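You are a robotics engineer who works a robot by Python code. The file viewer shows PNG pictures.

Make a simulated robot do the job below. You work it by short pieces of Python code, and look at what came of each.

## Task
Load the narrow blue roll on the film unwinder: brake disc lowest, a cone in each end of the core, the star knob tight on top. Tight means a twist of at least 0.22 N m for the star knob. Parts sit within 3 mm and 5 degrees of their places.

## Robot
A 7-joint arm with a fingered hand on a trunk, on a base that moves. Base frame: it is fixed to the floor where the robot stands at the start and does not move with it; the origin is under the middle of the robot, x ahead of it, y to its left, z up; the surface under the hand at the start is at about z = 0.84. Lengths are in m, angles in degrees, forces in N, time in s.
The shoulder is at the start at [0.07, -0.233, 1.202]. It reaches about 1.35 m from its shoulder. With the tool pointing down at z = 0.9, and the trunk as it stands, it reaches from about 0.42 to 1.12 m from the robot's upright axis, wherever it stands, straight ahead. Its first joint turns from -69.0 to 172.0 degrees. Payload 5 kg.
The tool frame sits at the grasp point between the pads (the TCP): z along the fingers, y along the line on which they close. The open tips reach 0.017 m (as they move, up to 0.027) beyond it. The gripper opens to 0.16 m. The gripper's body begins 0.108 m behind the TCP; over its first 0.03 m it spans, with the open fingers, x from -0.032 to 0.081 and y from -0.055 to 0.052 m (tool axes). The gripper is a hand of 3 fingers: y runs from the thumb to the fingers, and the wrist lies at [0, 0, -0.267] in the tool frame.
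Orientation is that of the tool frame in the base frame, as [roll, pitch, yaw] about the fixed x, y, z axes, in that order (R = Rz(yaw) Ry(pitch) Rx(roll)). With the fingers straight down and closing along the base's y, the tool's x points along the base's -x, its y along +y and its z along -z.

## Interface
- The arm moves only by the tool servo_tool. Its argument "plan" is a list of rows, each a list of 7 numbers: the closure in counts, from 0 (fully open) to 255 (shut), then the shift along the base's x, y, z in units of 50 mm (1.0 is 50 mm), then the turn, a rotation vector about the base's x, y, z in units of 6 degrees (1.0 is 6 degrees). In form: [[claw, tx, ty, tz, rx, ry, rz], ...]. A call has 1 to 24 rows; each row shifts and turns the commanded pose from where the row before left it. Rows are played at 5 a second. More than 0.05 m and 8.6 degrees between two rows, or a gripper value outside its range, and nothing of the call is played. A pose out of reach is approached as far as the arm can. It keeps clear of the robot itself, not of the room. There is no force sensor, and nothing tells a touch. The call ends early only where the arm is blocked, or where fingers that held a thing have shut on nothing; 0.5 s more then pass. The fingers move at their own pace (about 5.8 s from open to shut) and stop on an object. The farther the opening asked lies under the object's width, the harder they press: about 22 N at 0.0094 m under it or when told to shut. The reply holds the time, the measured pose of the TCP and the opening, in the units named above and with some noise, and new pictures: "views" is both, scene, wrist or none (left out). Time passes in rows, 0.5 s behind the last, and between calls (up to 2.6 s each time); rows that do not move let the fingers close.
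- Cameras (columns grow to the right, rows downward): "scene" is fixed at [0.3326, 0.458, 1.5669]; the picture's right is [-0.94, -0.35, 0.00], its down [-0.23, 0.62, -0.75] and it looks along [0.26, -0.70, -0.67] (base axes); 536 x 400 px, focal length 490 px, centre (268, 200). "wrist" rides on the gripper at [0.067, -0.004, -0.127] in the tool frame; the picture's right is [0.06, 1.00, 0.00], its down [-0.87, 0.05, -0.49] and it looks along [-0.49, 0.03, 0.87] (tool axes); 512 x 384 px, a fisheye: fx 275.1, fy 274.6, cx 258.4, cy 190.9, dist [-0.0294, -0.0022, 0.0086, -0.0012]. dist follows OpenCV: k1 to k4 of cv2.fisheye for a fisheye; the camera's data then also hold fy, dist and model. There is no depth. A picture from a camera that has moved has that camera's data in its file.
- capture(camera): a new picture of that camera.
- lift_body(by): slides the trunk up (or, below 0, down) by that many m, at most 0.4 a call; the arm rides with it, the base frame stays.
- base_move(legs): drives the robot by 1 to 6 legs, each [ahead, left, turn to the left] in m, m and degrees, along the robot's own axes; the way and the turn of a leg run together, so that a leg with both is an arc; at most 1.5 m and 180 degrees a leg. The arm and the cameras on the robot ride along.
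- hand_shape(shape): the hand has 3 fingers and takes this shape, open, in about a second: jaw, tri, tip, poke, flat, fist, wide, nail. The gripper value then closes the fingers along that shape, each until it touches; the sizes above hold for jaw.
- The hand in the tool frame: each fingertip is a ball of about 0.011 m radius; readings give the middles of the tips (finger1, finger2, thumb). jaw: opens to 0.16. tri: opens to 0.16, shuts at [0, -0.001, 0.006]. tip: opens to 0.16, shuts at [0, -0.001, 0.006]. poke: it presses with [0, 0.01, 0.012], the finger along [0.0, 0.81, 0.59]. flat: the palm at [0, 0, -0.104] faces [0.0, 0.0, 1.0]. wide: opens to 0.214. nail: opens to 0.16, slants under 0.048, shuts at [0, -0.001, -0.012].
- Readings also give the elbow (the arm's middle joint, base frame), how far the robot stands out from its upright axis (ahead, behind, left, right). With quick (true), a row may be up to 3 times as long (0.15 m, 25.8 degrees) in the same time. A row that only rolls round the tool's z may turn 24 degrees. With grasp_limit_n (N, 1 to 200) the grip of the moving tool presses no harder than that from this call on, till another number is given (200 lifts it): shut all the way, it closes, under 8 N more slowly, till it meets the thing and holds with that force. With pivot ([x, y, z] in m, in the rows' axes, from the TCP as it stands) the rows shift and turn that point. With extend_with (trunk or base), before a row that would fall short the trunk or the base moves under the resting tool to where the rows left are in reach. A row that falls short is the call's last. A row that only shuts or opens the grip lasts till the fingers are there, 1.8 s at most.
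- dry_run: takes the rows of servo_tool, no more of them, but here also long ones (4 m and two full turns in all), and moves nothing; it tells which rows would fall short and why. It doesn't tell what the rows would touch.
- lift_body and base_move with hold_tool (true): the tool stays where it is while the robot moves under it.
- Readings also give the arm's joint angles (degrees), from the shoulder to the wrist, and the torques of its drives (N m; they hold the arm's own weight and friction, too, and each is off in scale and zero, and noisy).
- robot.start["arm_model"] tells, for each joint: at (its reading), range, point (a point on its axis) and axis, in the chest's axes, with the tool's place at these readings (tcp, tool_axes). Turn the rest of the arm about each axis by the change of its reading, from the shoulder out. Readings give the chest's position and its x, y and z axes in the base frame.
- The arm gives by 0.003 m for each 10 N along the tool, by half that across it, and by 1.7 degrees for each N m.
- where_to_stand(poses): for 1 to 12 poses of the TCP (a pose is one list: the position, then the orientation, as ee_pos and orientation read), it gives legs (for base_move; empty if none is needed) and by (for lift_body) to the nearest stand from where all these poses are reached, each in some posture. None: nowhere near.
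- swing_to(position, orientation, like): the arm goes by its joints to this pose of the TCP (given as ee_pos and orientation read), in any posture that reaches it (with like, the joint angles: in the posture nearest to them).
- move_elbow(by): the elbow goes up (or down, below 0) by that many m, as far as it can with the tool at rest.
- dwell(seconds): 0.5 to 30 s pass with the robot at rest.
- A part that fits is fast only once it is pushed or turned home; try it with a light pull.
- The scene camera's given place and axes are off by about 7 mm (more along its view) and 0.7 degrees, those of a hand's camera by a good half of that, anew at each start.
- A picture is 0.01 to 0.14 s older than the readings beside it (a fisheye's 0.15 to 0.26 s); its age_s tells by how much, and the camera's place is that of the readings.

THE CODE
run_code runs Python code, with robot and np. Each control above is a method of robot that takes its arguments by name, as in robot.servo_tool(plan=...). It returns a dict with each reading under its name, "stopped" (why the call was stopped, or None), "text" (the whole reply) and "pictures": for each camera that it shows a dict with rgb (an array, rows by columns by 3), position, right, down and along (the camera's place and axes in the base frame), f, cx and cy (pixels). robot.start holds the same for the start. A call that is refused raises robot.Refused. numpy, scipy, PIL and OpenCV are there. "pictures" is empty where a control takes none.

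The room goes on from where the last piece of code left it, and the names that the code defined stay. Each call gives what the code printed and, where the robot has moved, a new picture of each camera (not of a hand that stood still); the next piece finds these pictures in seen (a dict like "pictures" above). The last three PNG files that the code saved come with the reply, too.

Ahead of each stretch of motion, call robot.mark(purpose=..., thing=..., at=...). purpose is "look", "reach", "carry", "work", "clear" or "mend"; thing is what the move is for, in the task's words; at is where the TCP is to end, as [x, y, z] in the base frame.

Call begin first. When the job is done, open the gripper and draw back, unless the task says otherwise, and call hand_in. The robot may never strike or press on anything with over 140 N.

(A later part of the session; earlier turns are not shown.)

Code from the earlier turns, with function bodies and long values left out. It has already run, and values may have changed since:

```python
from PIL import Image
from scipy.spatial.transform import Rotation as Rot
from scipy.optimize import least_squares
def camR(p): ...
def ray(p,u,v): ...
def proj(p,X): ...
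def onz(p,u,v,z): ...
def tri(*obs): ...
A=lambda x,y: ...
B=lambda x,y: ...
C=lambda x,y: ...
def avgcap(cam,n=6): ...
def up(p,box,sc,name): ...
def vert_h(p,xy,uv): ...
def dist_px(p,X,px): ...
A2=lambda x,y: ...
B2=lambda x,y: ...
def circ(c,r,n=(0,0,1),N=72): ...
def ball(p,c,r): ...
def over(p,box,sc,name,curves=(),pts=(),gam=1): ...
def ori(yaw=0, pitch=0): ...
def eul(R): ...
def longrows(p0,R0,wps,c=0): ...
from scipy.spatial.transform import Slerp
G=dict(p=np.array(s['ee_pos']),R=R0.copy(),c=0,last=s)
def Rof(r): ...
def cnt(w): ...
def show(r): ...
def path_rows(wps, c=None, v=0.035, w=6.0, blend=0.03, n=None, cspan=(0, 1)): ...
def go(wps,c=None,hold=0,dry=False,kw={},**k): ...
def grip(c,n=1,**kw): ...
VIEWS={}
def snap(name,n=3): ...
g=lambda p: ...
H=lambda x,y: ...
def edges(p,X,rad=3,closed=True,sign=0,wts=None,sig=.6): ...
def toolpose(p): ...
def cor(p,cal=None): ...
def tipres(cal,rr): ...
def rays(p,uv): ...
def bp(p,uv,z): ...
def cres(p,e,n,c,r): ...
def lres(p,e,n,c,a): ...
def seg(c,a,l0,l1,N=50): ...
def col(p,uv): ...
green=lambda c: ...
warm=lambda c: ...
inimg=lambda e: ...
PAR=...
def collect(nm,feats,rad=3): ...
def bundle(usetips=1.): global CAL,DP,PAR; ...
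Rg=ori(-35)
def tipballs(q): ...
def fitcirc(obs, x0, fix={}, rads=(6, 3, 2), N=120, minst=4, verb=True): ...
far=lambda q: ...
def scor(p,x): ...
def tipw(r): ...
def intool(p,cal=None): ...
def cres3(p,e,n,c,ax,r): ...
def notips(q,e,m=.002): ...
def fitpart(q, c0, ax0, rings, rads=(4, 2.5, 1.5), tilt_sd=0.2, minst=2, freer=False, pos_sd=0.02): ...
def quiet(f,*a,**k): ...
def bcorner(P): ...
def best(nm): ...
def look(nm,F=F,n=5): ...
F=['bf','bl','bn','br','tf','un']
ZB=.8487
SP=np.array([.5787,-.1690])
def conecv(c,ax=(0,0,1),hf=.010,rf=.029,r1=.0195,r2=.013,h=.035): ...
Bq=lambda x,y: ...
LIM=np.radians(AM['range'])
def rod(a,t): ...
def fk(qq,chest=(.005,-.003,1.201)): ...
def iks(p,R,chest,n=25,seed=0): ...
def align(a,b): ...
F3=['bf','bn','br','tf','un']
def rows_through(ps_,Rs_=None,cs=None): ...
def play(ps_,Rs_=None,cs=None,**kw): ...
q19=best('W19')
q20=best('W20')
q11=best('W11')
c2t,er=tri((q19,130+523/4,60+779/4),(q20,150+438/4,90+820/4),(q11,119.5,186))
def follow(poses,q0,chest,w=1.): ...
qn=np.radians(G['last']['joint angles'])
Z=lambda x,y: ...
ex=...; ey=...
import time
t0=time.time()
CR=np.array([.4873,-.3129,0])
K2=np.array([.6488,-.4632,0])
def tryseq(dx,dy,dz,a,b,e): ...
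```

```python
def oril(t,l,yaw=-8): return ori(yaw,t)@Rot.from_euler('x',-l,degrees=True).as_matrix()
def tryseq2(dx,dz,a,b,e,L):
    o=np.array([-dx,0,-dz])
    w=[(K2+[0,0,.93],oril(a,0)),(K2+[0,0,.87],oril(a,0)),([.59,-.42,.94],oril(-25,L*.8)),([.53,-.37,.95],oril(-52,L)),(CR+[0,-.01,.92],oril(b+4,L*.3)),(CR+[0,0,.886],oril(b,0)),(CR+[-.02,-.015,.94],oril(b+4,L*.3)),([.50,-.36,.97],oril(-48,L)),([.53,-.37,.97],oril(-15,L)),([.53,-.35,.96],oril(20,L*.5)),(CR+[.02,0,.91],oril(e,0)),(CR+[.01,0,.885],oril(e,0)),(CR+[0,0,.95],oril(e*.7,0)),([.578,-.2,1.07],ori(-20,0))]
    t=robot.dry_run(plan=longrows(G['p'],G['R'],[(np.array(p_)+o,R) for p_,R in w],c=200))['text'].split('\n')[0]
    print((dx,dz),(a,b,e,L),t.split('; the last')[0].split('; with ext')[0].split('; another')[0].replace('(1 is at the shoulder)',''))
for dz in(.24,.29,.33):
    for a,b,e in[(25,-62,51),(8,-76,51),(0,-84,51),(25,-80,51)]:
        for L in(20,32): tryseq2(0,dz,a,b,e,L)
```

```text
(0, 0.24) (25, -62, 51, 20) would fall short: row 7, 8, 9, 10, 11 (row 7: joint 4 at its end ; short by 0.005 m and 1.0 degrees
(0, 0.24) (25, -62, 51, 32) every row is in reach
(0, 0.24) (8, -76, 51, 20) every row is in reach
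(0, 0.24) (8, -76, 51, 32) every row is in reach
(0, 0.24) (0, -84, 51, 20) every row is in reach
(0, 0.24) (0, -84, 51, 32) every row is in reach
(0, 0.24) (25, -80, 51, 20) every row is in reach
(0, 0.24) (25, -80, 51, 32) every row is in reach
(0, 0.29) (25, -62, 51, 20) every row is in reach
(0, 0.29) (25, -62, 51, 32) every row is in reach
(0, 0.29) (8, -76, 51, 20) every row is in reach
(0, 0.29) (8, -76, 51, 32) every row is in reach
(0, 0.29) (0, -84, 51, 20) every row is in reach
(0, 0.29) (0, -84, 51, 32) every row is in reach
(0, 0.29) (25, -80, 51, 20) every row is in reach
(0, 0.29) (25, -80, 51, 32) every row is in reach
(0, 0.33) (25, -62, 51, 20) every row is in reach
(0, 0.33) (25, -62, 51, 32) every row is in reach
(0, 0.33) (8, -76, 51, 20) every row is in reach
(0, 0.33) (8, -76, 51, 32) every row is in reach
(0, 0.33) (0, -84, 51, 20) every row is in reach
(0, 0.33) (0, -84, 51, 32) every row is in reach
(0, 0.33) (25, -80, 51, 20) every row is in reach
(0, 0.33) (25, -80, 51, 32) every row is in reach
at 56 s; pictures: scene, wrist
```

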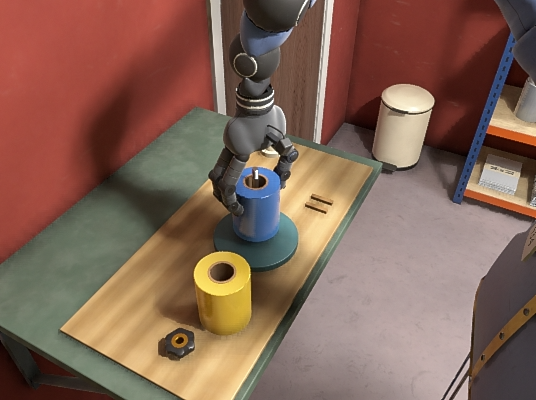

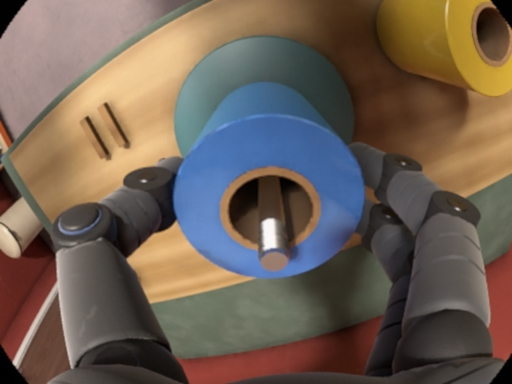

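```python
robot.mark(purpose='clear',thing='narrow blue roll',at=[.585,-.18,1.05])
r=grip(cnt(.108),1)
q=look('W24',F); x,E=fitcirc([(q,None,(1,.5,0))],[*SP,1.0,.0189],fix={3:.0189}); RC=x
robot.mark(purpose='reach',thing='upper cone',at=[.649,-.465,.868])
Rp=ori(-8,9)
r=go([(G['p']+[.002,-.002,.068],Rg),([.625,-.33,1.035],ori(-22,3)),([.658,-.46,.96],Rp),([.658,-.466,.925],Rp)],c=cnt(.085),v=.032,blend=.022,cspan=(.5,1))
r=robot.lift_body(by=.28,hold_tool=True); show(r); print(r['text'][:300])
q=look('W25',F3)
C2,E=fitcirc([(q,lambda X,e,n,c:(X-c)@Rp[:,0]>-.018,(0,-1,-1))],[*K2[:2],.861,.029],fix={2:.861},rads=(4,2))
x,E=fitcirc([(q,None,(1,1,1))],[*K2[:2],.885,.0063],fix={2:.885},rads=(4,2),N=36)
over(q,(190,70,350,230),6,'a.png',conecv([*K2[:2],ZB],hf=.012,h=.0363,r1=.018))
```

```text
t 57.2 stopped None pos [0.5772, -0.1676, 0.9743] ori [-179.7, 0.0, 144.9] w 0.1036
  err mm [-0.8  3.3  0.8] deg [-0.25  0.17 -0.1 ] tips [[0.0146, 0.0658, 0.0068], [-0.0152, 0.0641, 0.006], [0.0002, -0.0664, 0.0051]]
  q [132.2, 35.9, -124.9, 131.0, -62.9, 20.0, 124.5] tau [34.24, -8.38, 13.9, -6.68, 0.52, 0.12, 0.28] chest [0.004, -0.0043, 1.2016]
un [ 0.5782 -0.1693  0.8618  0.0843] dp [ 0.0462 -0.0218  0.0842 -0.2126 -0.0774  0.3286] tool [ 0.577  -0.1686  0.9742] true-cmd [-1.0178  2.3489  0.657 ]
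circle [ 0.5772 -0.1686  1.001   0.0189] [(105, 0.22)]
t 60.7 stopped None pos [0.6571, -0.4641, 0.927] ori [-179.7, -8.9, 172.0] w 0.0845
  err mm [-0.9  1.9  2. ] deg [-0.31 -0.06  0.05] tips [[0.0153, 0.0534, 0.0053], [-0.0147, 0.0525, 0.006], [0.0, -0.0543, 0.0051]]
  q [133.1, 53.1, -141.8, 108.7, -73.9, 25.0, 53.6] tau [33.96, -19.01, 16.31, -6.08, 0.15, 0.23, 0.4] chest [0.0055, -0.0071, 1.2006]
t 65.2 stopped None pos [0.657, -0.4634, 0.9256] ori [-179.7, -8.9, 172.0] w 0.0845
  err mm [-1.   2.6  0.6] deg [-0.31 -0.06  0.05] tips [[0.0153, 0.0534, 0.0053], [-0.0147, 0.0525, 0.006], [0.0, -0.0543, 0.0051]]
  q [107.6, 50.2, -143.8, 101.8, -54.1, 10.3, 54.9] tau [38.82, -8.42, 14.01, -2.34, -0.01, 0.31, 0.43] chest [0.0063, -0.0069, 1.4793]
clock: 65.2
ee_pos: [0.657, -0.4634, 0.9256]
orientation: [-179.7, -8.9, 172.0]
grip_width: 0.0845
shape: jaw
fingertips: [[0.0153, 0.0534, 0.0053], [-0.0147, 0.0525, 0.006], [0.0, -0.0543, 0.0051]]
joint angles: [107.6, 50.2, -143.8, 101.8, -54.1, 10.3, 54.9]
joint torques: [38.82, -8.42, 14.01, -2
un [ 0.5784 -0.1693  0.8617  0.0844] dp [-0.1531  0.0864 -0.4679  0.0276  2.2291  0.3212] tool [ 0.6554 -0.4643  0.926 ] true-cmd [-2.6128  1.7092  0.9977]
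circle [ 0.6491 -0.4635  0.861   0.0291] [(86, 0.09)]
circle [ 0.6488 -0.4636  0.885   0.0064] [(36, 0.2)]
at 65 s; pictures: scene, wrist, a.png
```

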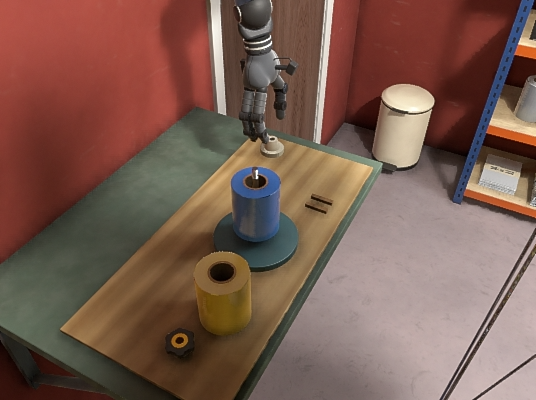

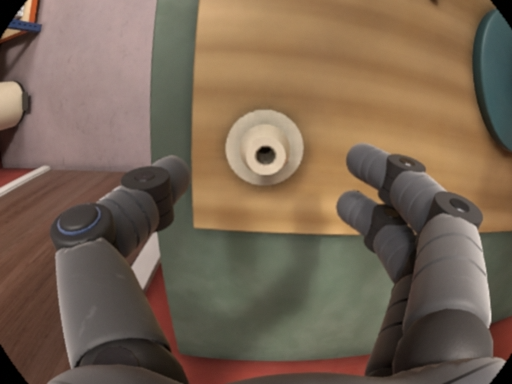

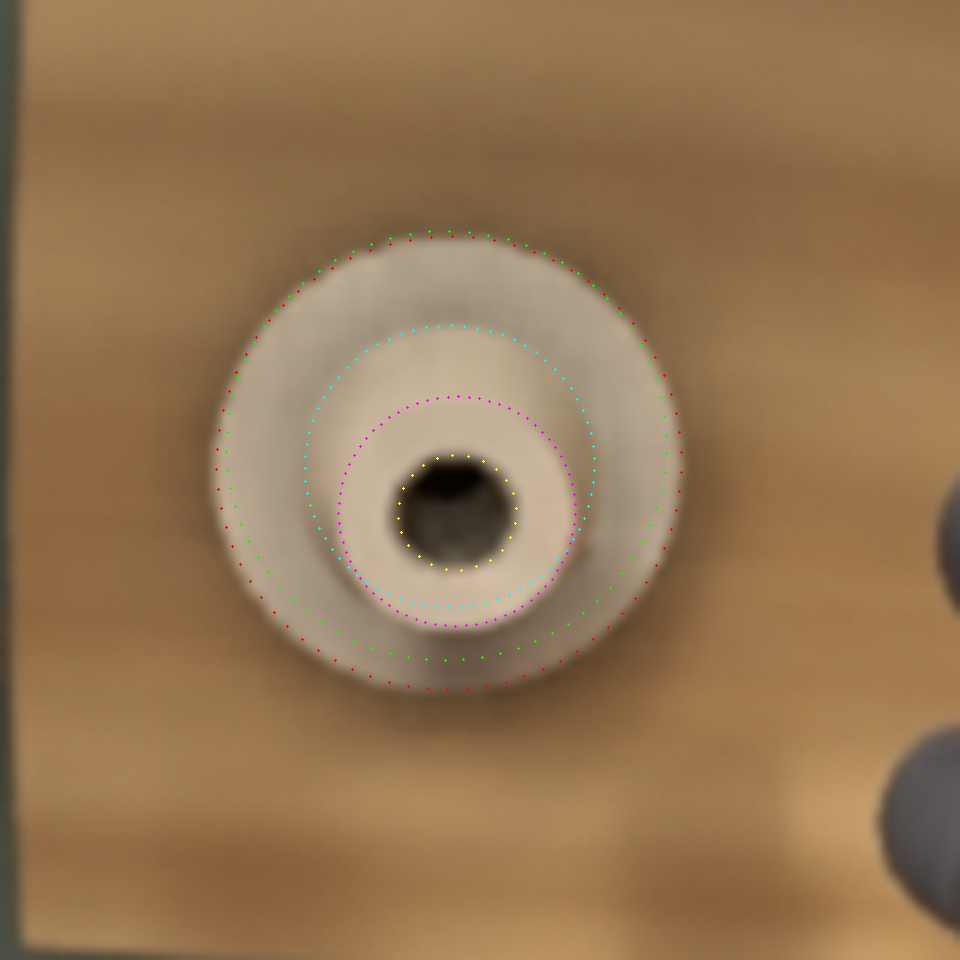

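```python
K2=np.array([.649,-.4635,0]); off=np.array([-.0023,.0018,.0014])
pg=K2+[0,0,ZB+.0112+.015*np.sin(np.radians(9))]-Rp@[0,.0013,.006]-off; print(pg)
r=go([(pg+[.002,0,.012],Rp),(pg,Rp)],c=cnt(.068),v=.016,blend=.005,hold=1)
print(tipw(r))
r=grip(255,1,grasp_limit_n=12); print(tipw(r))
q=look('W26',F3); t=intool(VIEWS['W26'])
CONE1=[(.012,.0291,lambda X,e,fr:fr>-.05,(0,-1,-1)),(0,.0291,lambda X,e,fr:fr<-.05,(0,-1,-1)),(.0363,.0063,'all',(1,1,1))]
c0=q['TR'].T@(K2+[0,0,ZB]-q['T']); ax0=q['TR'].T@[0,0,1]; print(c0,ax0)
c,ax,cv,e=fitpart(t,c0,ax0,CONE1,pos_sd=.003); over(t,(190,110,350,260),6,'a.png',cv,e)
```

```text
[ 0.652  -0.4667  0.8668]
t 66.9 stopped None pos [0.6525, -0.4637, 0.8699] ori [179.9, -8.6, 172.2] w 0.0681
  err mm [0.5 3.  3.1] deg [ 0.04 -0.41  0.18] tips [[0.015, 0.045, 0.0055], [-0.015, 0.045, 0.0062], [-0.0002, -0.0461, 0.0044]]
  q [93.7, 54.4, -128.4, 97.9, -60.2, 3.9, 49.9] tau [35.29, -1.87, 14.11, -1.42, 0.36, -0.08, 0.48] chest [0.0049, -0.0069, 1.4807]
[[ 0.6431 -0.417   0.8668]
 [ 0.6724 -0.421   0.8616]
 [ 0.6458 -0.5093  0.8654]]
t 68.6 stopped None pos [0.6528, -0.4635, 0.8698] ori [179.9, -8.6, 172.2] w 0.0523
  err mm [0.8 3.2 3. ] deg [ 0.04 -0.41  0.18] tips [[0.0155, 0.0355, 0.0059], [-0.0158, 0.04, 0.0053], [0.0001, -0.0343, 0.0035]]
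  q [93.7, 54.4, -128.3, 98.0, -60.2, 3.9, 49.9] tau [34.89, -1.8, 13.45, -1.62, -0.27, 0.08, 0.46] chest [0.0054, -0.0069, 1.4806]
[[ 0.6416 -0.4261  0.8663]
 [ 0.6729 -0.4259  0.8623]
 [ 0.6475 -0.4974  0.8663]]
un [ 0.5782 -0.1692  0.8619  0.0843] dp [ 0.2472 -0.9106  0.504  -0.4487 -0.299   0.0878] tool [ 0.6517 -0.4639  0.869 ] true-cmd [-0.3156  2.7972  2.2705]
[-0.0003 -0.      0.0205] [ 0.1513  0.0037 -0.9885]
c [-0.0017  0.0035  0.0218] ax [ 0.1675 -0.0008 -0.9859] dr [ 0.     -0.0003 -0.    ] [(60, 0.16), (23, 0.34), (36, 0.16)]
at 69 s; pictures: scene, wrist, a.png
```

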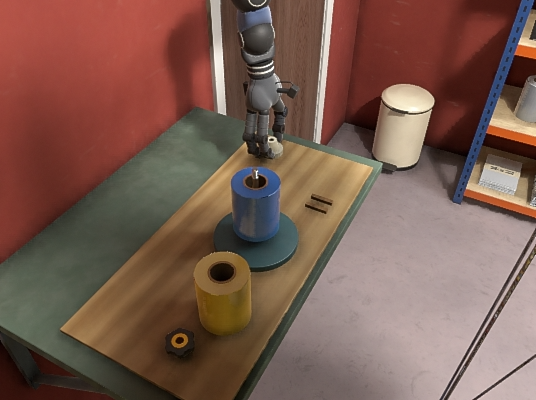

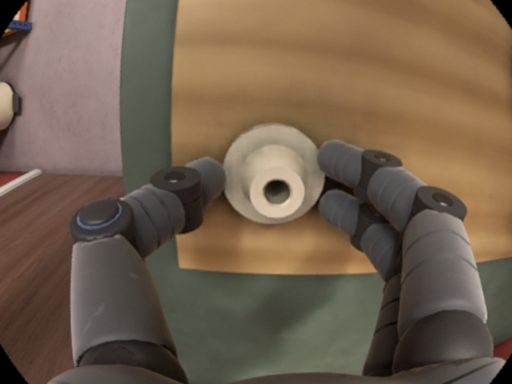

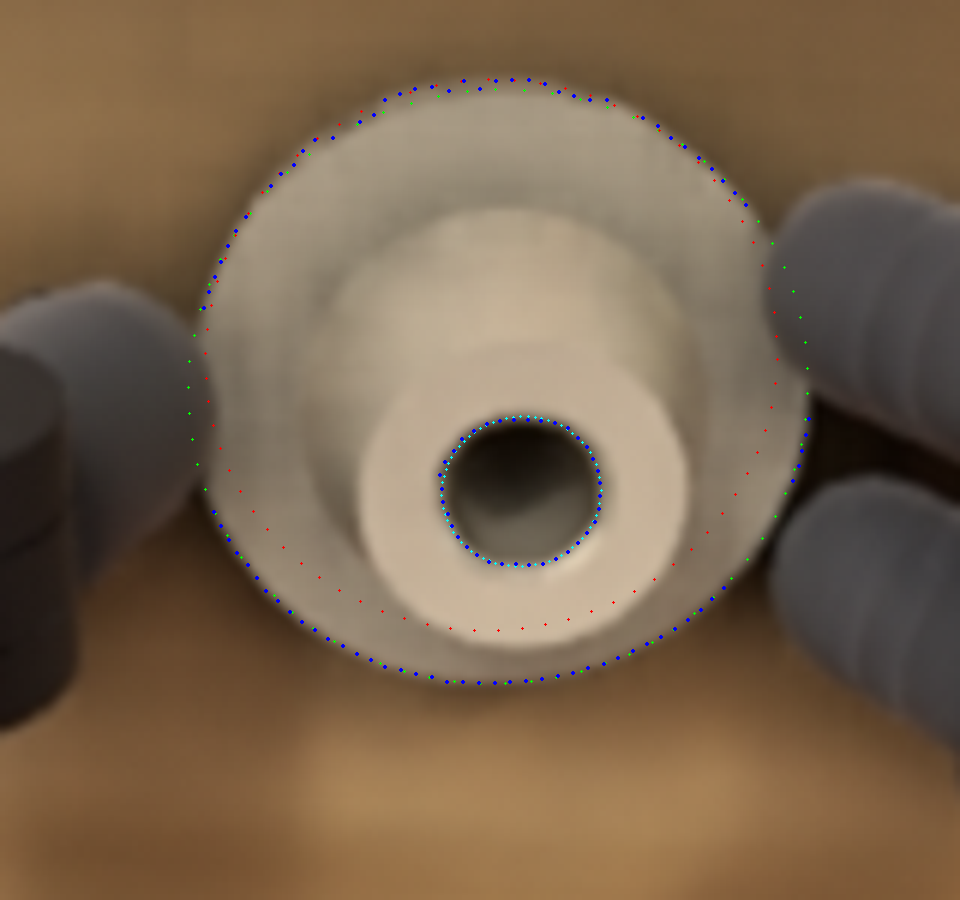

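```python
c26,ax26=c,ax
robot.mark(purpose='carry',thing='upper cone, to the cradle to turn it over',at=[.492,-.315,.885])
r=go([(G['p']+[-.003,.002,.03],Rp)],v=.012,hold=1)
t=intool(snap('W27',3)); c,ax,cv,e=fitpart(t,c26,ax26,CONE1,pos_sd=.003); c27,ax27=c,ax
from scipy.interpolate import PchipInterpolator
def curve(keys,v=.03,w=7.,n=None):
    # keys: rows of x,y,z,tilt,lean,yaw ; returns evenly paced poses with soft ends
    K=np.array(keys,float); f=lambda k:(k[:3],oril(k[3],k[4],k[5]))
    def L(a,b): return max(np.linalg.norm(a[0]-b[0])/v,np.degrees(Rot.from_matrix(a[1]@b[1].T).magnitude())/w,1e-6)
    u=np.r_[0,np.cumsum([L(f(a),f(b)) for a,b in zip(K,K[1:])])]; sp=PchipInterpolator(u,K); uu=np.linspace(0,u[-1],300); D=[f(k) for k in sp(uu)]
    sl=np.r_[0,np.cumsum([L(a,b) for a,b in zip(D,D[1:])])]; n=n or int(np.ceil(sl[-1]+1.6))
    wt=np.minimum(1,np.minimum(np.arange(1,n+1),np.arange(n,0,-1))/2.5); ks=sp(np.interp(np.cumsum(wt)/wt.sum()*sl[-1],sl,uu))
    return [k[:3] for k in ks],[f(k)[1] for k in ks]
Ra=oril(-85,0); front=c+.012*ax-[-.0006,0,.001]
tgt=CR+.012*ex+[0,0,.8562+.0273]; pa=tgt-Ra@front; print('final tcp',pa,'axis',Ra@ax,np.degrees(np.arccos((Ra@ax)[2])))
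keys=[[*G['p'],9,0,-8],[.595,-.42,.945,-22,20,-8],[.535,-.365,.955,-52,24,-8],[.50,-.328,.935,-77,9,-8],[pa[0],pa[1],.91,-85,0,-8]]
P_,R_=curve(keys,w=6.5); print(len(P_))
print(robot.dry_run(plan=rows_through(P_+[pa],R_+[Ra])[0])['text'])
ch=G['last']['chest position']
for (qq,ep,ea,pts),p_,R in zip(follow(list(zip(P_,R_)),np.radians(G['last']['joint angles']),ch,w=.3),P_,R_): print(np.round(np.degrees(qq)),np.round(pts[3],2),'cam',np.round(p_+R@[.087,0,-.135],3))
```

```text
t 69.7 stopped stopped in row 5: the held thing left the tool; the commanded pose is now the measured one pos [0.6478, -0.4615, 0.898] ori [-179.7, -8.8, 172.0] w 0.035
  err mm [-1.2  3.2  1.2] deg [-0.32 -0.16  0.05] tips [[0.0156, 0.0264, 0.0062], [-0.0151, 0.035, 0.0061], [0.0001, -0.0268, 0.0045]]
  q [93.1, 56.4, -123.6, 99.9, -65.0, 2.8, 50.1] tau [37.16, -1.6, 15.76, -0.9, 0.03, 0.43, 0.26] chest [0.0058, -0.0084, 1.481]
c [-0.0077  0.0033  0.0439] ax [ 0.0581  0.0921 -0.9941] dr [ 0.     -0.0011 -0.0002] [(3, 0.12), (35, 0.17), (10, 0.12)]
final tcp [ 0.4675 -0.3146  0.8798] axis [-0.9728  0.2297  0.0288] 88.34918968404848
19
every row is in reach
fingertips at the last pose, as now bent (base frame): [[0.473, -0.296, 0.865], [0.477, -0.29, 0.895], [0.469, -0.329, 0.88]]
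[  92.   58. -123.  100.  -63.    3.   49.] [ 0.4  -0.7   1.48] cam [ 0.577 -0.457  1.046]
[  92.   62. -121.  104.  -60.    0.   48.] [ 0.36 -0.72  1.47] cam [ 0.561 -0.459  1.049]
[  91.   67. -119.  109.  -55.   -3.   47.] [ 0.32 -0.74  1.47] cam [ 0.54  -0.461  1.05 ]
[  90.   72. -118.  113.  -50.   -6.   44.] [ 0.28 -0.76  1.47] cam [ 0.519 -0.46   1.049]
[  89.   76. -117.  117.  -44.   -9.   41.] [ 0.24 -0.78  1.46] cam [ 0.498 -0.458  1.045]
[  86.   79. -117.  120.  -37.  -13.   36.] [ 0.2  -0.79  1.46] cam [ 0.477 -0.453  1.037]
[  84.   83. -118.  124.  -29.  -17.   30.] [ 0.17 -0.79  1.45] cam [ 0.456 -0.446  1.027]
[  80.   85. -119.  127.  -19.  -21.   23.] [ 0.15 -0.8   1.45] cam [ 0.436 -0.436  1.015]
[  76.   86. -120.  130.   -8.  -24.   14.] [ 0.13 -0.8   1.45] cam [ 0.417 -0.426  1.001]
[  71.   87. -122.  131.    6.  -26.    4.] [ 0.12 -0.8   1.44] cam [ 0.4   -0.415  0.987]
[  65.   85. -124.  133.   21.  -27.   -8.] [ 0.13 -0.8   1.43] cam [ 0.385 -0.404  0.971]
[  59.   83. -125.  133.   37.  -26.  -19.] [ 0.15 -0.79  1.41] cam [ 0.374 -0.393  0.955]
[  51.   78. -125.  133.   52.  -26.  -30.] [ 0.17 -0.78  1.38] cam [ 0.366 -0.38   0.938]
[  44.   73. -123.  132.   66.  -26.  -41.] [ 0.19 -0.77  1.33] cam [ 0.361 -0.365  0.921]
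[  36.   67. -119.  131.   78.  -25.  -51.] [ 0.2  -0.75  1.27] cam [ 0.356 -0.349  0.904]
[  22.   63. -106.  129.   84.  -22.  -60.] [ 0.17 -0.73  1.21] cam [ 0.351 -0.333  0.886]
[  4.  58. -87. 126.  84. -16. -66.] [ 0.1  -0.7   1.16] cam [ 0.342 -0.316  0.865]
[ -5.  53. -77. 124.  84. -11. -70.] [ 0.05 -0.67  1.12] cam [ 0.332 -0.302  0.845]
[-10.  50. -71. 122.  83.  -8. -71.] [ 0.02 -0.65  1.1 ] cam [ 0.327 -0.295  0.835]
at 71 s; pictures: scene, wrist
```

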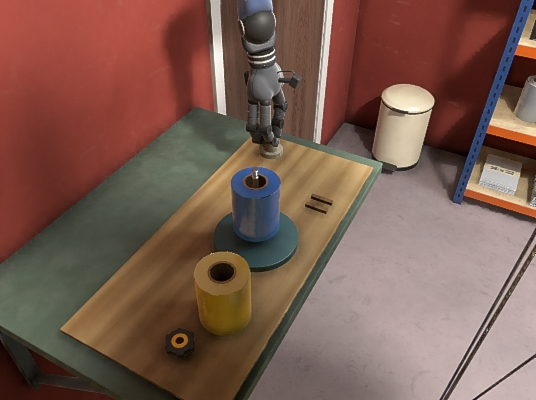

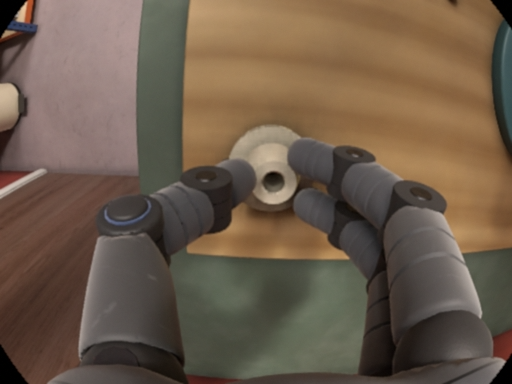

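```python
G['p']=np.array(r['ee_pos']); G['R']=Rof(r); print(r['text'][-400:])
q=look('W27',F3)
x,E=fitcirc([(q,None,(1,1,1))],[*bp(q,[(273,181)],.885)[0],.0063],fix={2:.885},rads=(3,2),N=36); K2=np.r_[x[:2],0]
over(q,(190,100,350,250),6,'a.png',conecv([*K2[:2],ZB],hf=.012,h=.0363,r1=.018))
Rp=ori(-8,3.5); Ra=oril(-89,0); pa=CR+.006*ex+[0,0,.884]
keys=[[*K2[:2],.9,3.5,0,-8],[.595,-.42,.945,-22,20,-8],[.535,-.365,.955,-52,24,-8],[.50,-.328,.935,-79,9,-8],[pa[0],pa[1],.91,-89,0,-8]]
P_,R_=curve(keys,w=6.5); print(len(P_))
print(robot.dry_run(plan=rows_through([K2+[0,0,.867]]+P_+[pa],[Rp]+R_+[Ra])[0])['text'])
```

```text
]
joints allow a turn about the tool's z of: [120.0, -220.0]
trunk travel left (down, up): [-0.872, 0.068]
robot x, y, heading: [0.0015, -0.003, -0.2]
stands out: [0.772, 0.28, 0.28, 0.789]
chest position: [0.0058, -0.0084, 1.481]
chest axes: [[1.0, 0.0001, -0.004], [0.0, 1.0, 0.0051], [0.004, -0.0051, 1.0]]
stopped in row 5: the held thing left the tool; the commanded pose is now the measured one
un [ 0.5781 -0.1691  0.8621  0.0843] dp [ 0.0743 -0.3897  0.1316 -0.2974 -0.0831  0.0254] tool [ 0.6469 -0.4626  0.8968] true-cmd [-0.9276 -1.0861 -1.212 ]
circle [ 0.6491 -0.459   0.885   0.0063] [(36, 0.08)]
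19
every row is in reach
fingertips at the last pose, as now bent (base frame): [[0.501, -0.299, 0.868], [0.502, -0.292, 0.898], [0.496, -0.331, 0.883]]
at 71 s; pictures: scene, wrist, a.png
```

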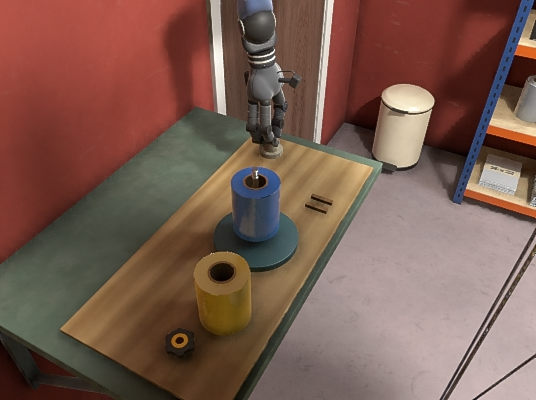

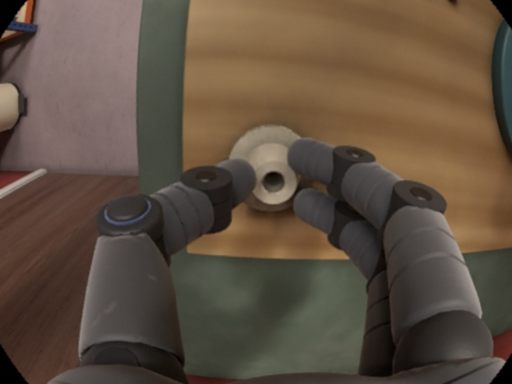

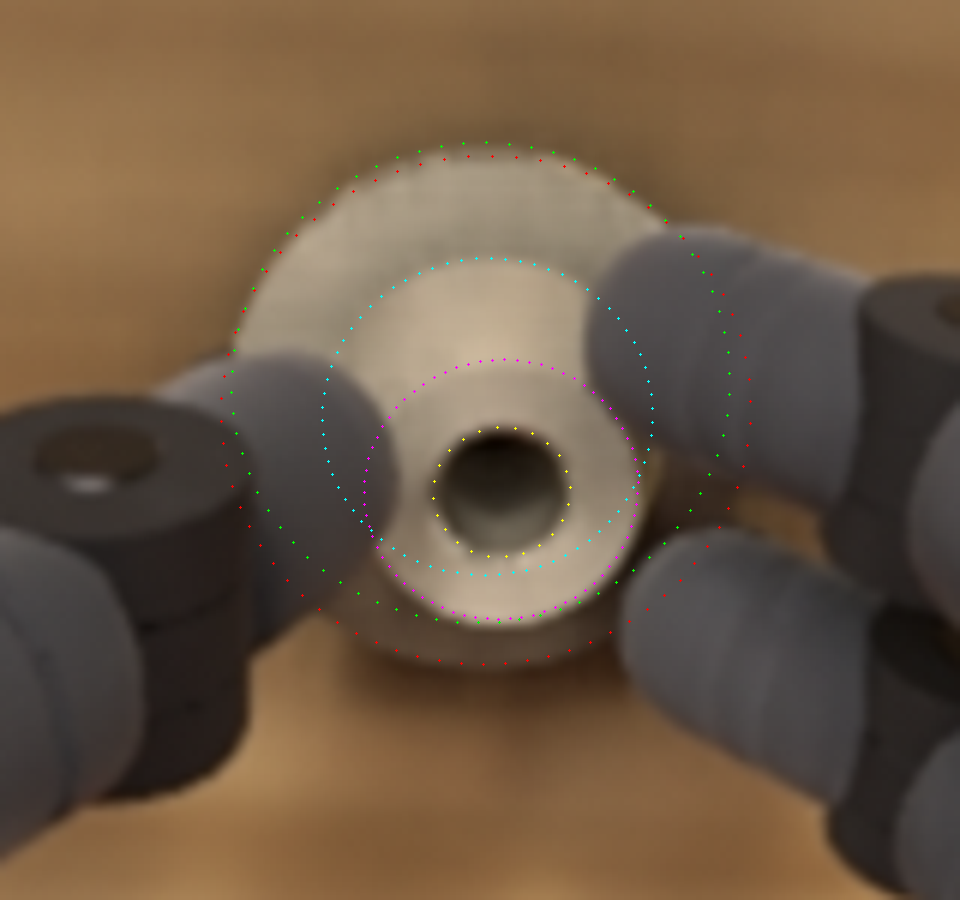

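```python
robot.mark(purpose='mend',thing='upper cone',at=[.649,-.460,.866])
Rp=ori(-8,3); off=q['T']-G['p']
pg=K2+[0,0,.8665]-Rp@[0,.0013,.006]*[1,1,0]-off-[.001,.0003,.0028]; print(pg)
p0=G['p'].copy(); fr=[.03,.09,.18,.3,.44,.58,.72,.84,.93,.98,1,1]; sl=Slerp([0,1],Rot.from_matrix([G['R'],Rp]))
r=play([p0+(pg-p0)*f_ for f_ in fr],[sl(min(1,f_*1.3)).as_matrix() for f_ in fr],[cnt(.066)]*len(fr))
print(tipw(r)); q=look('W28',F3); print(q['T']+q['tips']@q['TR'].T,'cone in tool',q['TR'].T@(K2+[0,0,ZB+.012]-q['T']))
over(q,(190,100,350,250),6,'a.png',conecv([*K2[:2],ZB],hf=.012,h=.0363,r1=.018))
```

```text
[ 0.6492 -0.4596  0.8649]
t 73.1 stopped None pos [0.6498, -0.4598, 0.8661] ori [179.7, -2.6, 172.1] w 0.0663
  err mm [ 0.6 -0.2  1.2] deg [ 0.24 -0.44  0.09] tips [[0.0148, 0.0431, 0.0056], [-0.0147, 0.0429, 0.0057], [0.0001, -0.0459, 0.0048]]
  q [90.2, 58.2, -123.2, 102.1, -59.0, -4.6, 50.1] tau [30.01, -0.03, 12.74, 0.76, 0.47, 0.05, 0.31] chest [0.0041, -0.0072, 1.4821]
[[ 0.6408 -0.415   0.8614]
 [ 0.67   -0.4193  0.86  ]
 [ 0.6432 -0.5052  0.8611]]
un [ 0.5781 -0.1692  0.8621  0.0843] dp [-0.2679  0.0733 -0.6365 -0.0944  1.0758  0.5385] tool [ 0.6489 -0.4599  0.867 ] true-cmd [-0.3143 -0.3141  2.1041]
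[[ 0.6399 -0.4151  0.8624]
 [ 0.6691 -0.4194  0.8609]
 [ 0.6423 -0.5053  0.8619]] cone in tool [-0.0004  0.0008  0.0063]
at 73 s; pictures: scene, wrist, a.png
```

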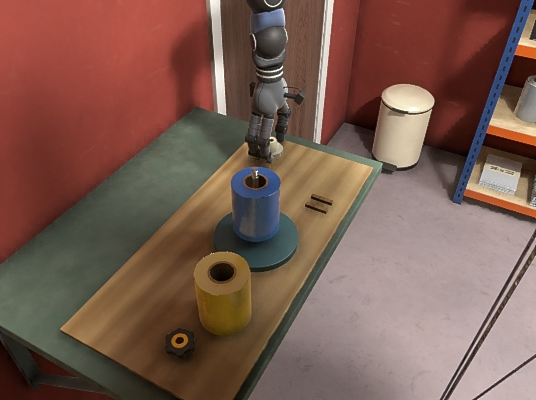

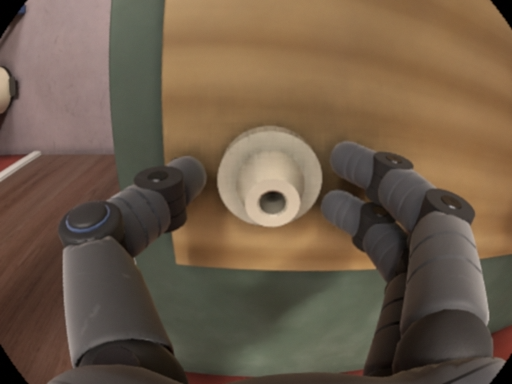

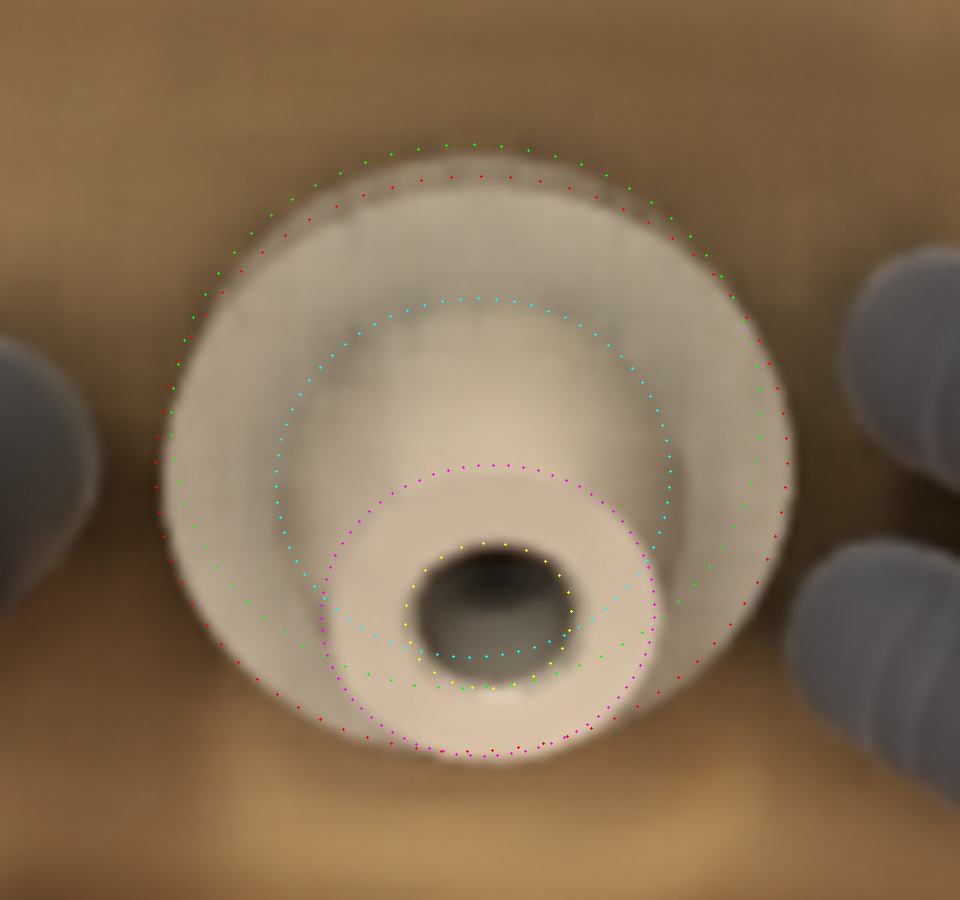

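```python
r=grip(255,1,grasp_limit_n=10); print(tipw(r))
t=intool(snap('W29',3)); ax0=q['TR'].T@[0,0,1]; c,ax,cv,e=fitpart(t,q['TR'].T@(K2+[0,0,ZB]-q['T']),ax0,CONE1,pos_sd=.003)
robot.mark(purpose='carry',thing='upper cone, to the cradle to turn it over',at=[.493,-.315,.884])
r=go([(G['p']+[-.003,.002,.025],Rp)],v=.01,hold=1)
if r['stopped']: G['p']=np.array(r['ee_pos']); G['R']=Rof(r)
t=intool(snap('W30',3)); c,ax,cv,e=fitpart(t,c,ax,CONE1,pos_sd=.003); over(t,(190,110,350,260),6,'a.png',cv,e)
```

```text
t 74.8 stopped None pos [0.6493, -0.4588, 0.8661] ori [179.5, -2.8, 172.3] w 0.0522
  err mm [0.1 0.8 1.2] deg [ 0.47 -0.27  0.27] tips [[0.0142, 0.0345, 0.0062], [-0.0148, 0.0382, 0.0055], [0.0001, -0.0354, 0.0046]]
  q [90.2, 58.2, -123.2, 102.1, -59.0, -4.5, 49.9] tau [31.21, 1.03, 11.16, -1.61, -0.63, -0.2, 0.41] chest [0.0045, -0.0071, 1.4819]
[[ 0.6396 -0.4226  0.8609]
 [ 0.6688 -0.4228  0.8602]
 [ 0.6442 -0.4938  0.8612]]
c [-0.0023  0.002   0.0182] ax [ 0.0691  0.0197 -0.9974] dr [ 0.     -0.0004 -0.0001] [(42, 0.15), (34, 0.11), (36, 0.11)]
t 76.1 stopped None pos [0.6474, -0.4576, 0.8873] ori [-180.0, -2.9, 172.0] w 0.0513
  err mm [ 1.2 -0.  -2.6] deg [-0.01 -0.1   0.  ] tips [[0.0144, 0.0341, 0.0059], [-0.015, 0.0367, 0.0061], [0.0003, -0.0362, 0.0041]]
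  q [92.2, 58.7, -123.3, 103.7, -61.0, -4.2, 51.2] tau [35.18, -1.51, 16.56, -0.15, 0.21, 0.33, 0.43] chest [0.0044, -0.0063, 1.4831]
c [-0.0028  0.0015  0.0189] ax [ 0.0839  0.0249 -0.9962] dr [ 0.     -0.0002 -0.    ] [(46, 0.1), (34, 0.1), (36, 0.1)]
at 76 s; pictures: scene, wrist, a.png
```

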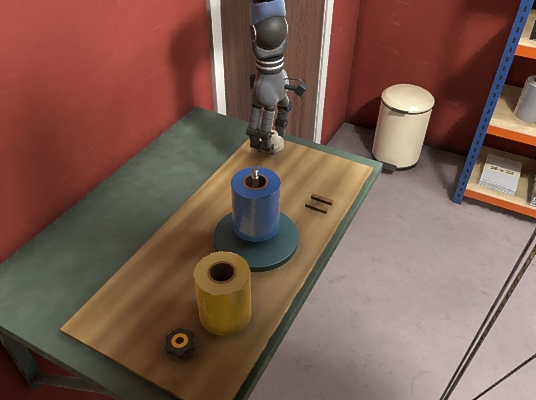

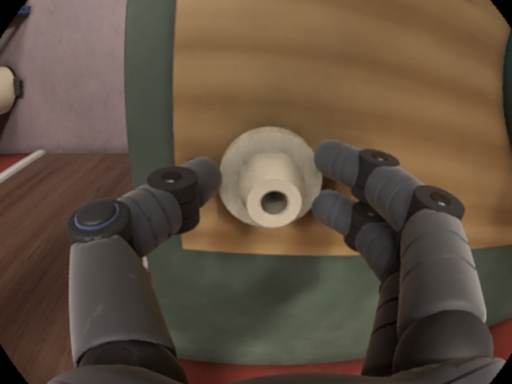

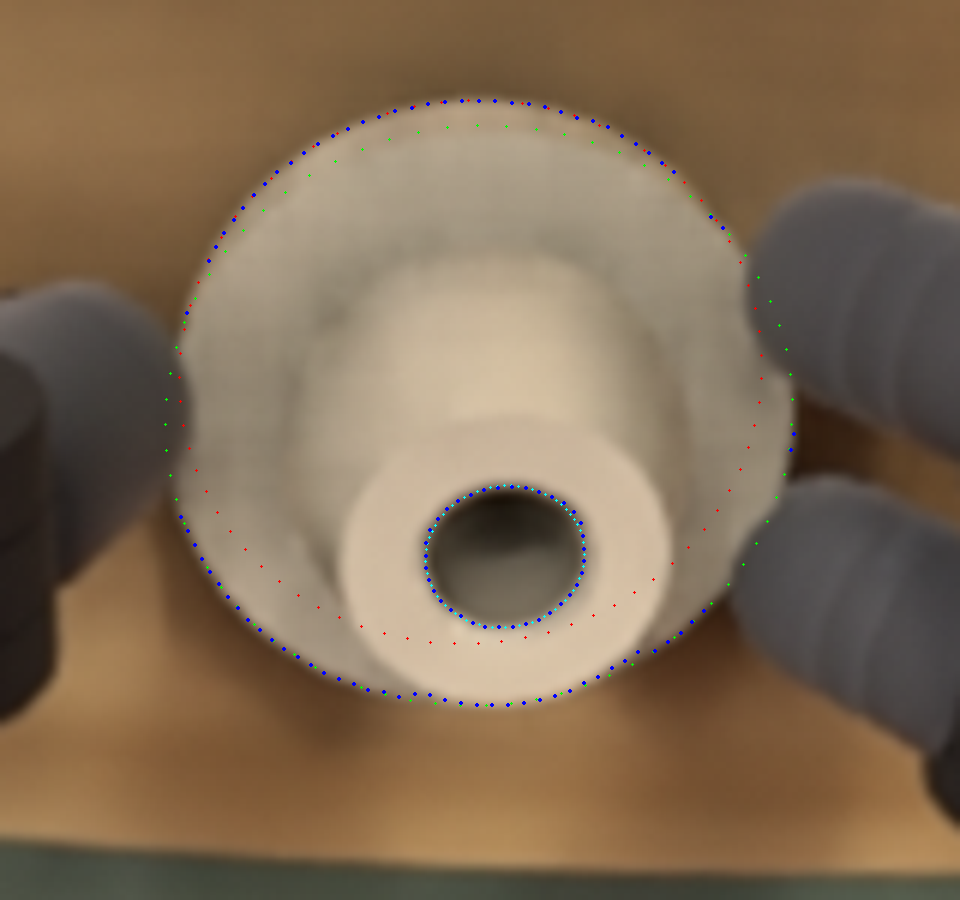

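```python
c30,ax30=c,ax
Ra=oril(-89,0,-7); front=np.array([-.0012,.0018,.0068])
tgt=CR+.012*ex+[0,0,.8562+.0273]; pa=tgt-Ra@front; print('final tcp',pa,'axis',Ra@ax)
keys=[[*G['p'],3,0,-8],[.595,-.42,.945,-22,20,-8],[.535,-.365,.955,-52,24,-8],[.50,-.328,.935,-79,9,-7],[pa[0],pa[1],.906,-89,0,-7]]
P_,R_=curve(keys,w=6.); P_+=[P_[-1]]; R_+=[R_[-1]]; print(len(P_))
txt=robot.dry_run(plan=rows_through(P_+[pa],R_+[Ra])[0])['text']; print(txt)
if txt.startswith('every'):
    r=play(P_,R_); print(r['elbow'],tipw(r))
    if r['stopped']: G['p']=np.array(r['ee_pos']); G['R']=Rof(r)
    W31=snap('W31',4); q=cor(W31); t=intool(W31); c,ax,cv,e=fitpart(t,c30,ax30,CONE1,pos_sd=.003); print(q['T'])
    rails=[seg(CR+s_*ey+[0,0,.8562],PAR['ba'][0],-.025,.025,20) for s_ in(-.02,-.0103,.0103,.02)]
    over(q,(170,20,370,260),4,'a.png',rails+[q['T']+x@q['TR'].T for x in cv])
    S31=avgcap('scene',3); over(S31,(270,140,400,250),7,'c.png')
```

```text
final tcp [ 0.4922 -0.3156  0.8824] axis [-0.987   0.1463 -0.0665]
21
every row is in reach
fingertips at the last pose, as now bent (base frame): [[0.502, -0.283, 0.867], [0.503, -0.28, 0.897], [0.491, -0.354, 0.882]]
t 81.4 stopped None pos [0.49, -0.3153, 0.9032] ori [-177.5, 89.0, 175.5] w 0.0511
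  err mm [-2.2  0.3 -2.8] deg [-0.04  0.    0.  ] tips [[0.0144, 0.0341, 0.0059], [-0.015, 0.0367, 0.0061], [0.0003, -0.0362, 0.0041]]
  q [-6.3, 50.1, -73.1, 118.3, 83.5, -5.6, -67.9] tau [3.52, 21.24, 3.87, 13.92, 2.03, 1.68, 0.32] chest [0.0014, -0.0078, 1.4819]
[0.0374, -0.6407, 1.0963] [[ 0.4998 -0.2822  0.8887]
 [ 0.5008 -0.2796  0.9181]
 [ 0.4897 -0.3517  0.9029]]
c [-0.0049  0.0014  0.0217] ax [ 0.0734  0.0248 -0.997 ] dr [-0.      0.0011  0.0006] [(40, 0.11), (8, 0.25), (36, 0.19)]
[ 0.4903 -0.317   0.9037]
at 81 s; pictures: scene, wrist, a.png, c.png
```

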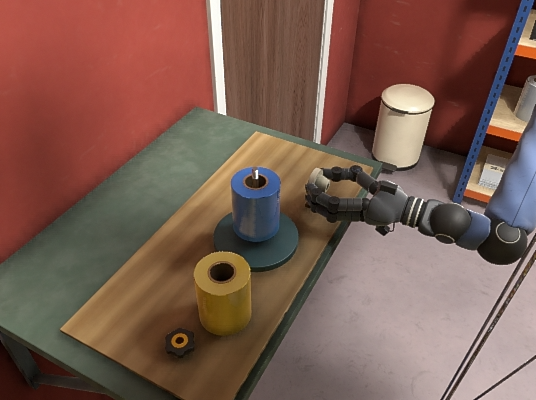

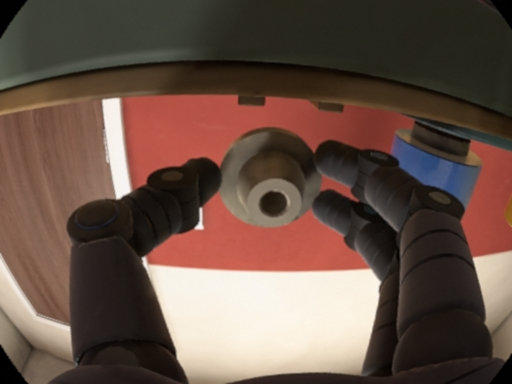

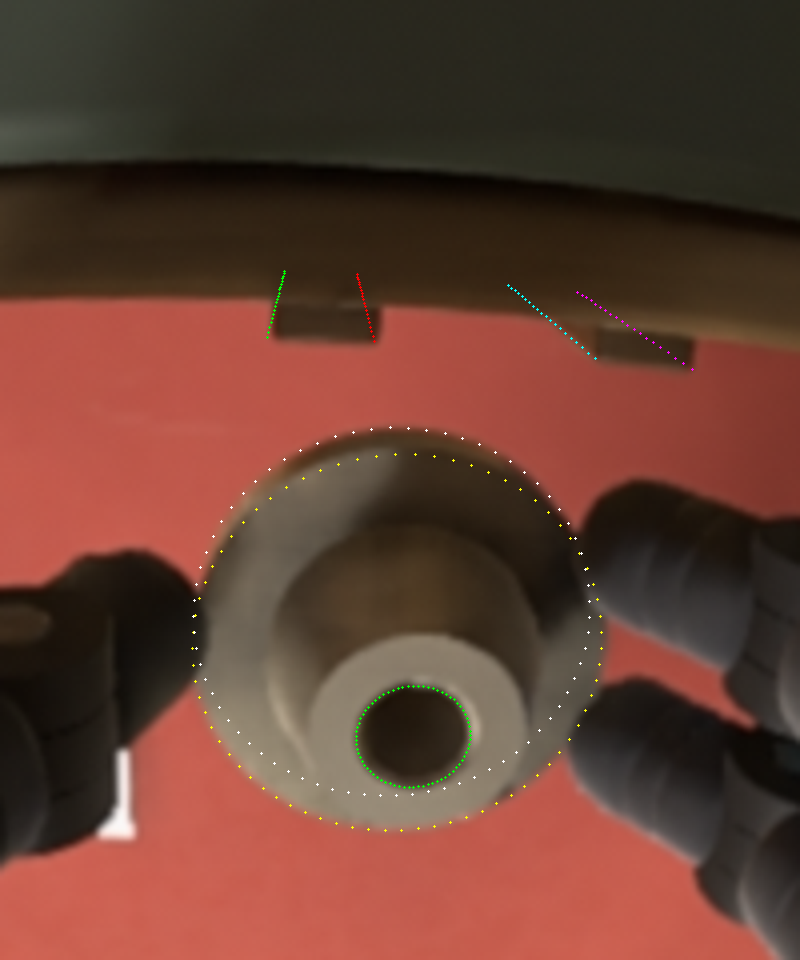

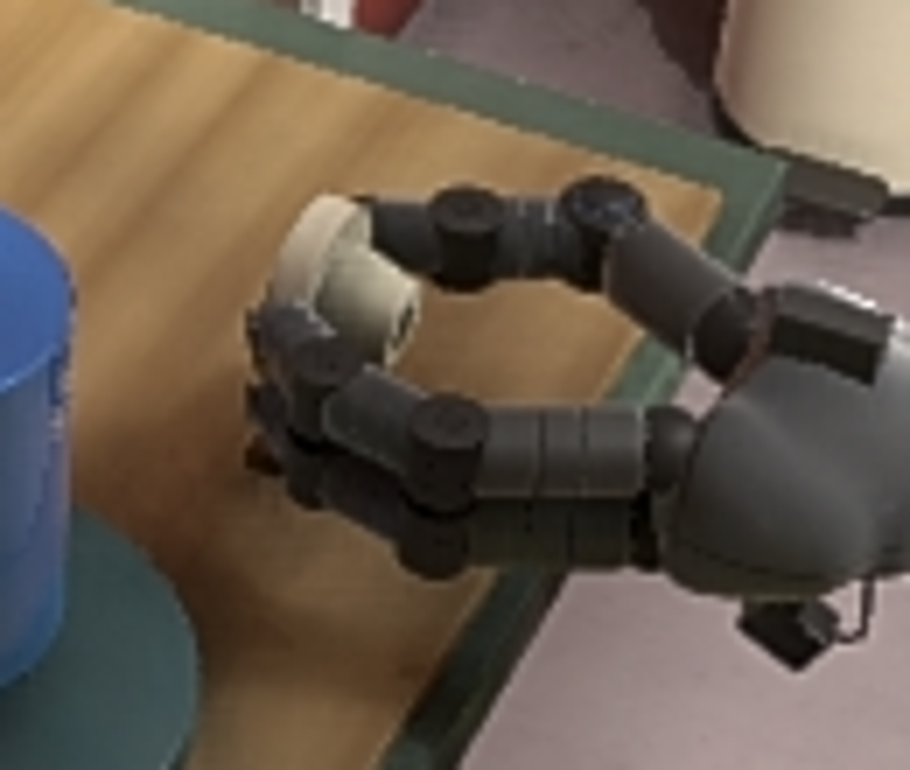

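```python
r=go([(G['p']+[.0015,.0012,-.0213],Ra)],v=.006,hold=1); print(tipw(r),toolpose(robot.capture(camera='wrist')['pictures']['wrist'])[0])
S32=avgcap('scene',3); a=over(S32,(290,160,360,230),8,'c.png',gam=.7)
if not r['stopped'] and r['ee_pos'][2]<.8855:
    robot.mark(purpose='clear',thing='upper cone',at=[.485,-.32,.93])
    r=grip(cnt(.078),1)
S33=avgcap('scene',3); b=over(S33,(290,160,360,230),8,'c.png',gam=.7); Image.fromarray(np.hstack([a,b])).save('c.png')
over(W31,(380,100,500,210),8,'b.png',gam=.6)
```

```text
t 82.6 stopped None pos [0.4931, -0.3139, 0.8824] ori [-175.7, 89.1, 177.2] w 0.0503
  err mm [-0.6  0.5 -2.3] deg [-0.08 -0.09 -0.1 ] tips [[0.0149, 0.033, 0.0063], [-0.015, 0.0367, 0.0061], [-0.0002, -0.0371, 0.0049]]
  q [-13.0, 47.0, -63.2, 115.7, 76.8, -2.9, -67.1] tau [1.34, 20.03, 4.11, 14.23, 1.97, 1.79, 0.44] chest [0.0009, -0.0075, 1.482]
[[ 0.5032 -0.2819  0.8674]
 [ 0.5039 -0.2782  0.8973]
 [ 0.4934 -0.3513  0.8826]] [ 0.4925 -0.3145  0.8841]
t 83.8 stopped None pos [0.4933, -0.3142, 0.884] ori [-178.2, 89.0, 174.9] w 0.0773
  err mm [-0.4  0.2 -0.7] deg [-0.03  0.    0.1 ] tips [[0.0152, 0.048, 0.0068], [-0.0148, 0.0486, 0.0061], [0.0002, -0.0512, 0.0053]]
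  q [-13.0, 47.1, -63.3, 115.8, 76.8, -2.9, -67.1] tau [0.78, 20.02, 4.25, 12.99, 1.98, 1.72, 0.33] chest [0.0011, -0.0076, 1.482]
at 84 s; pictures: scene, wrist, c.png, b.png
```

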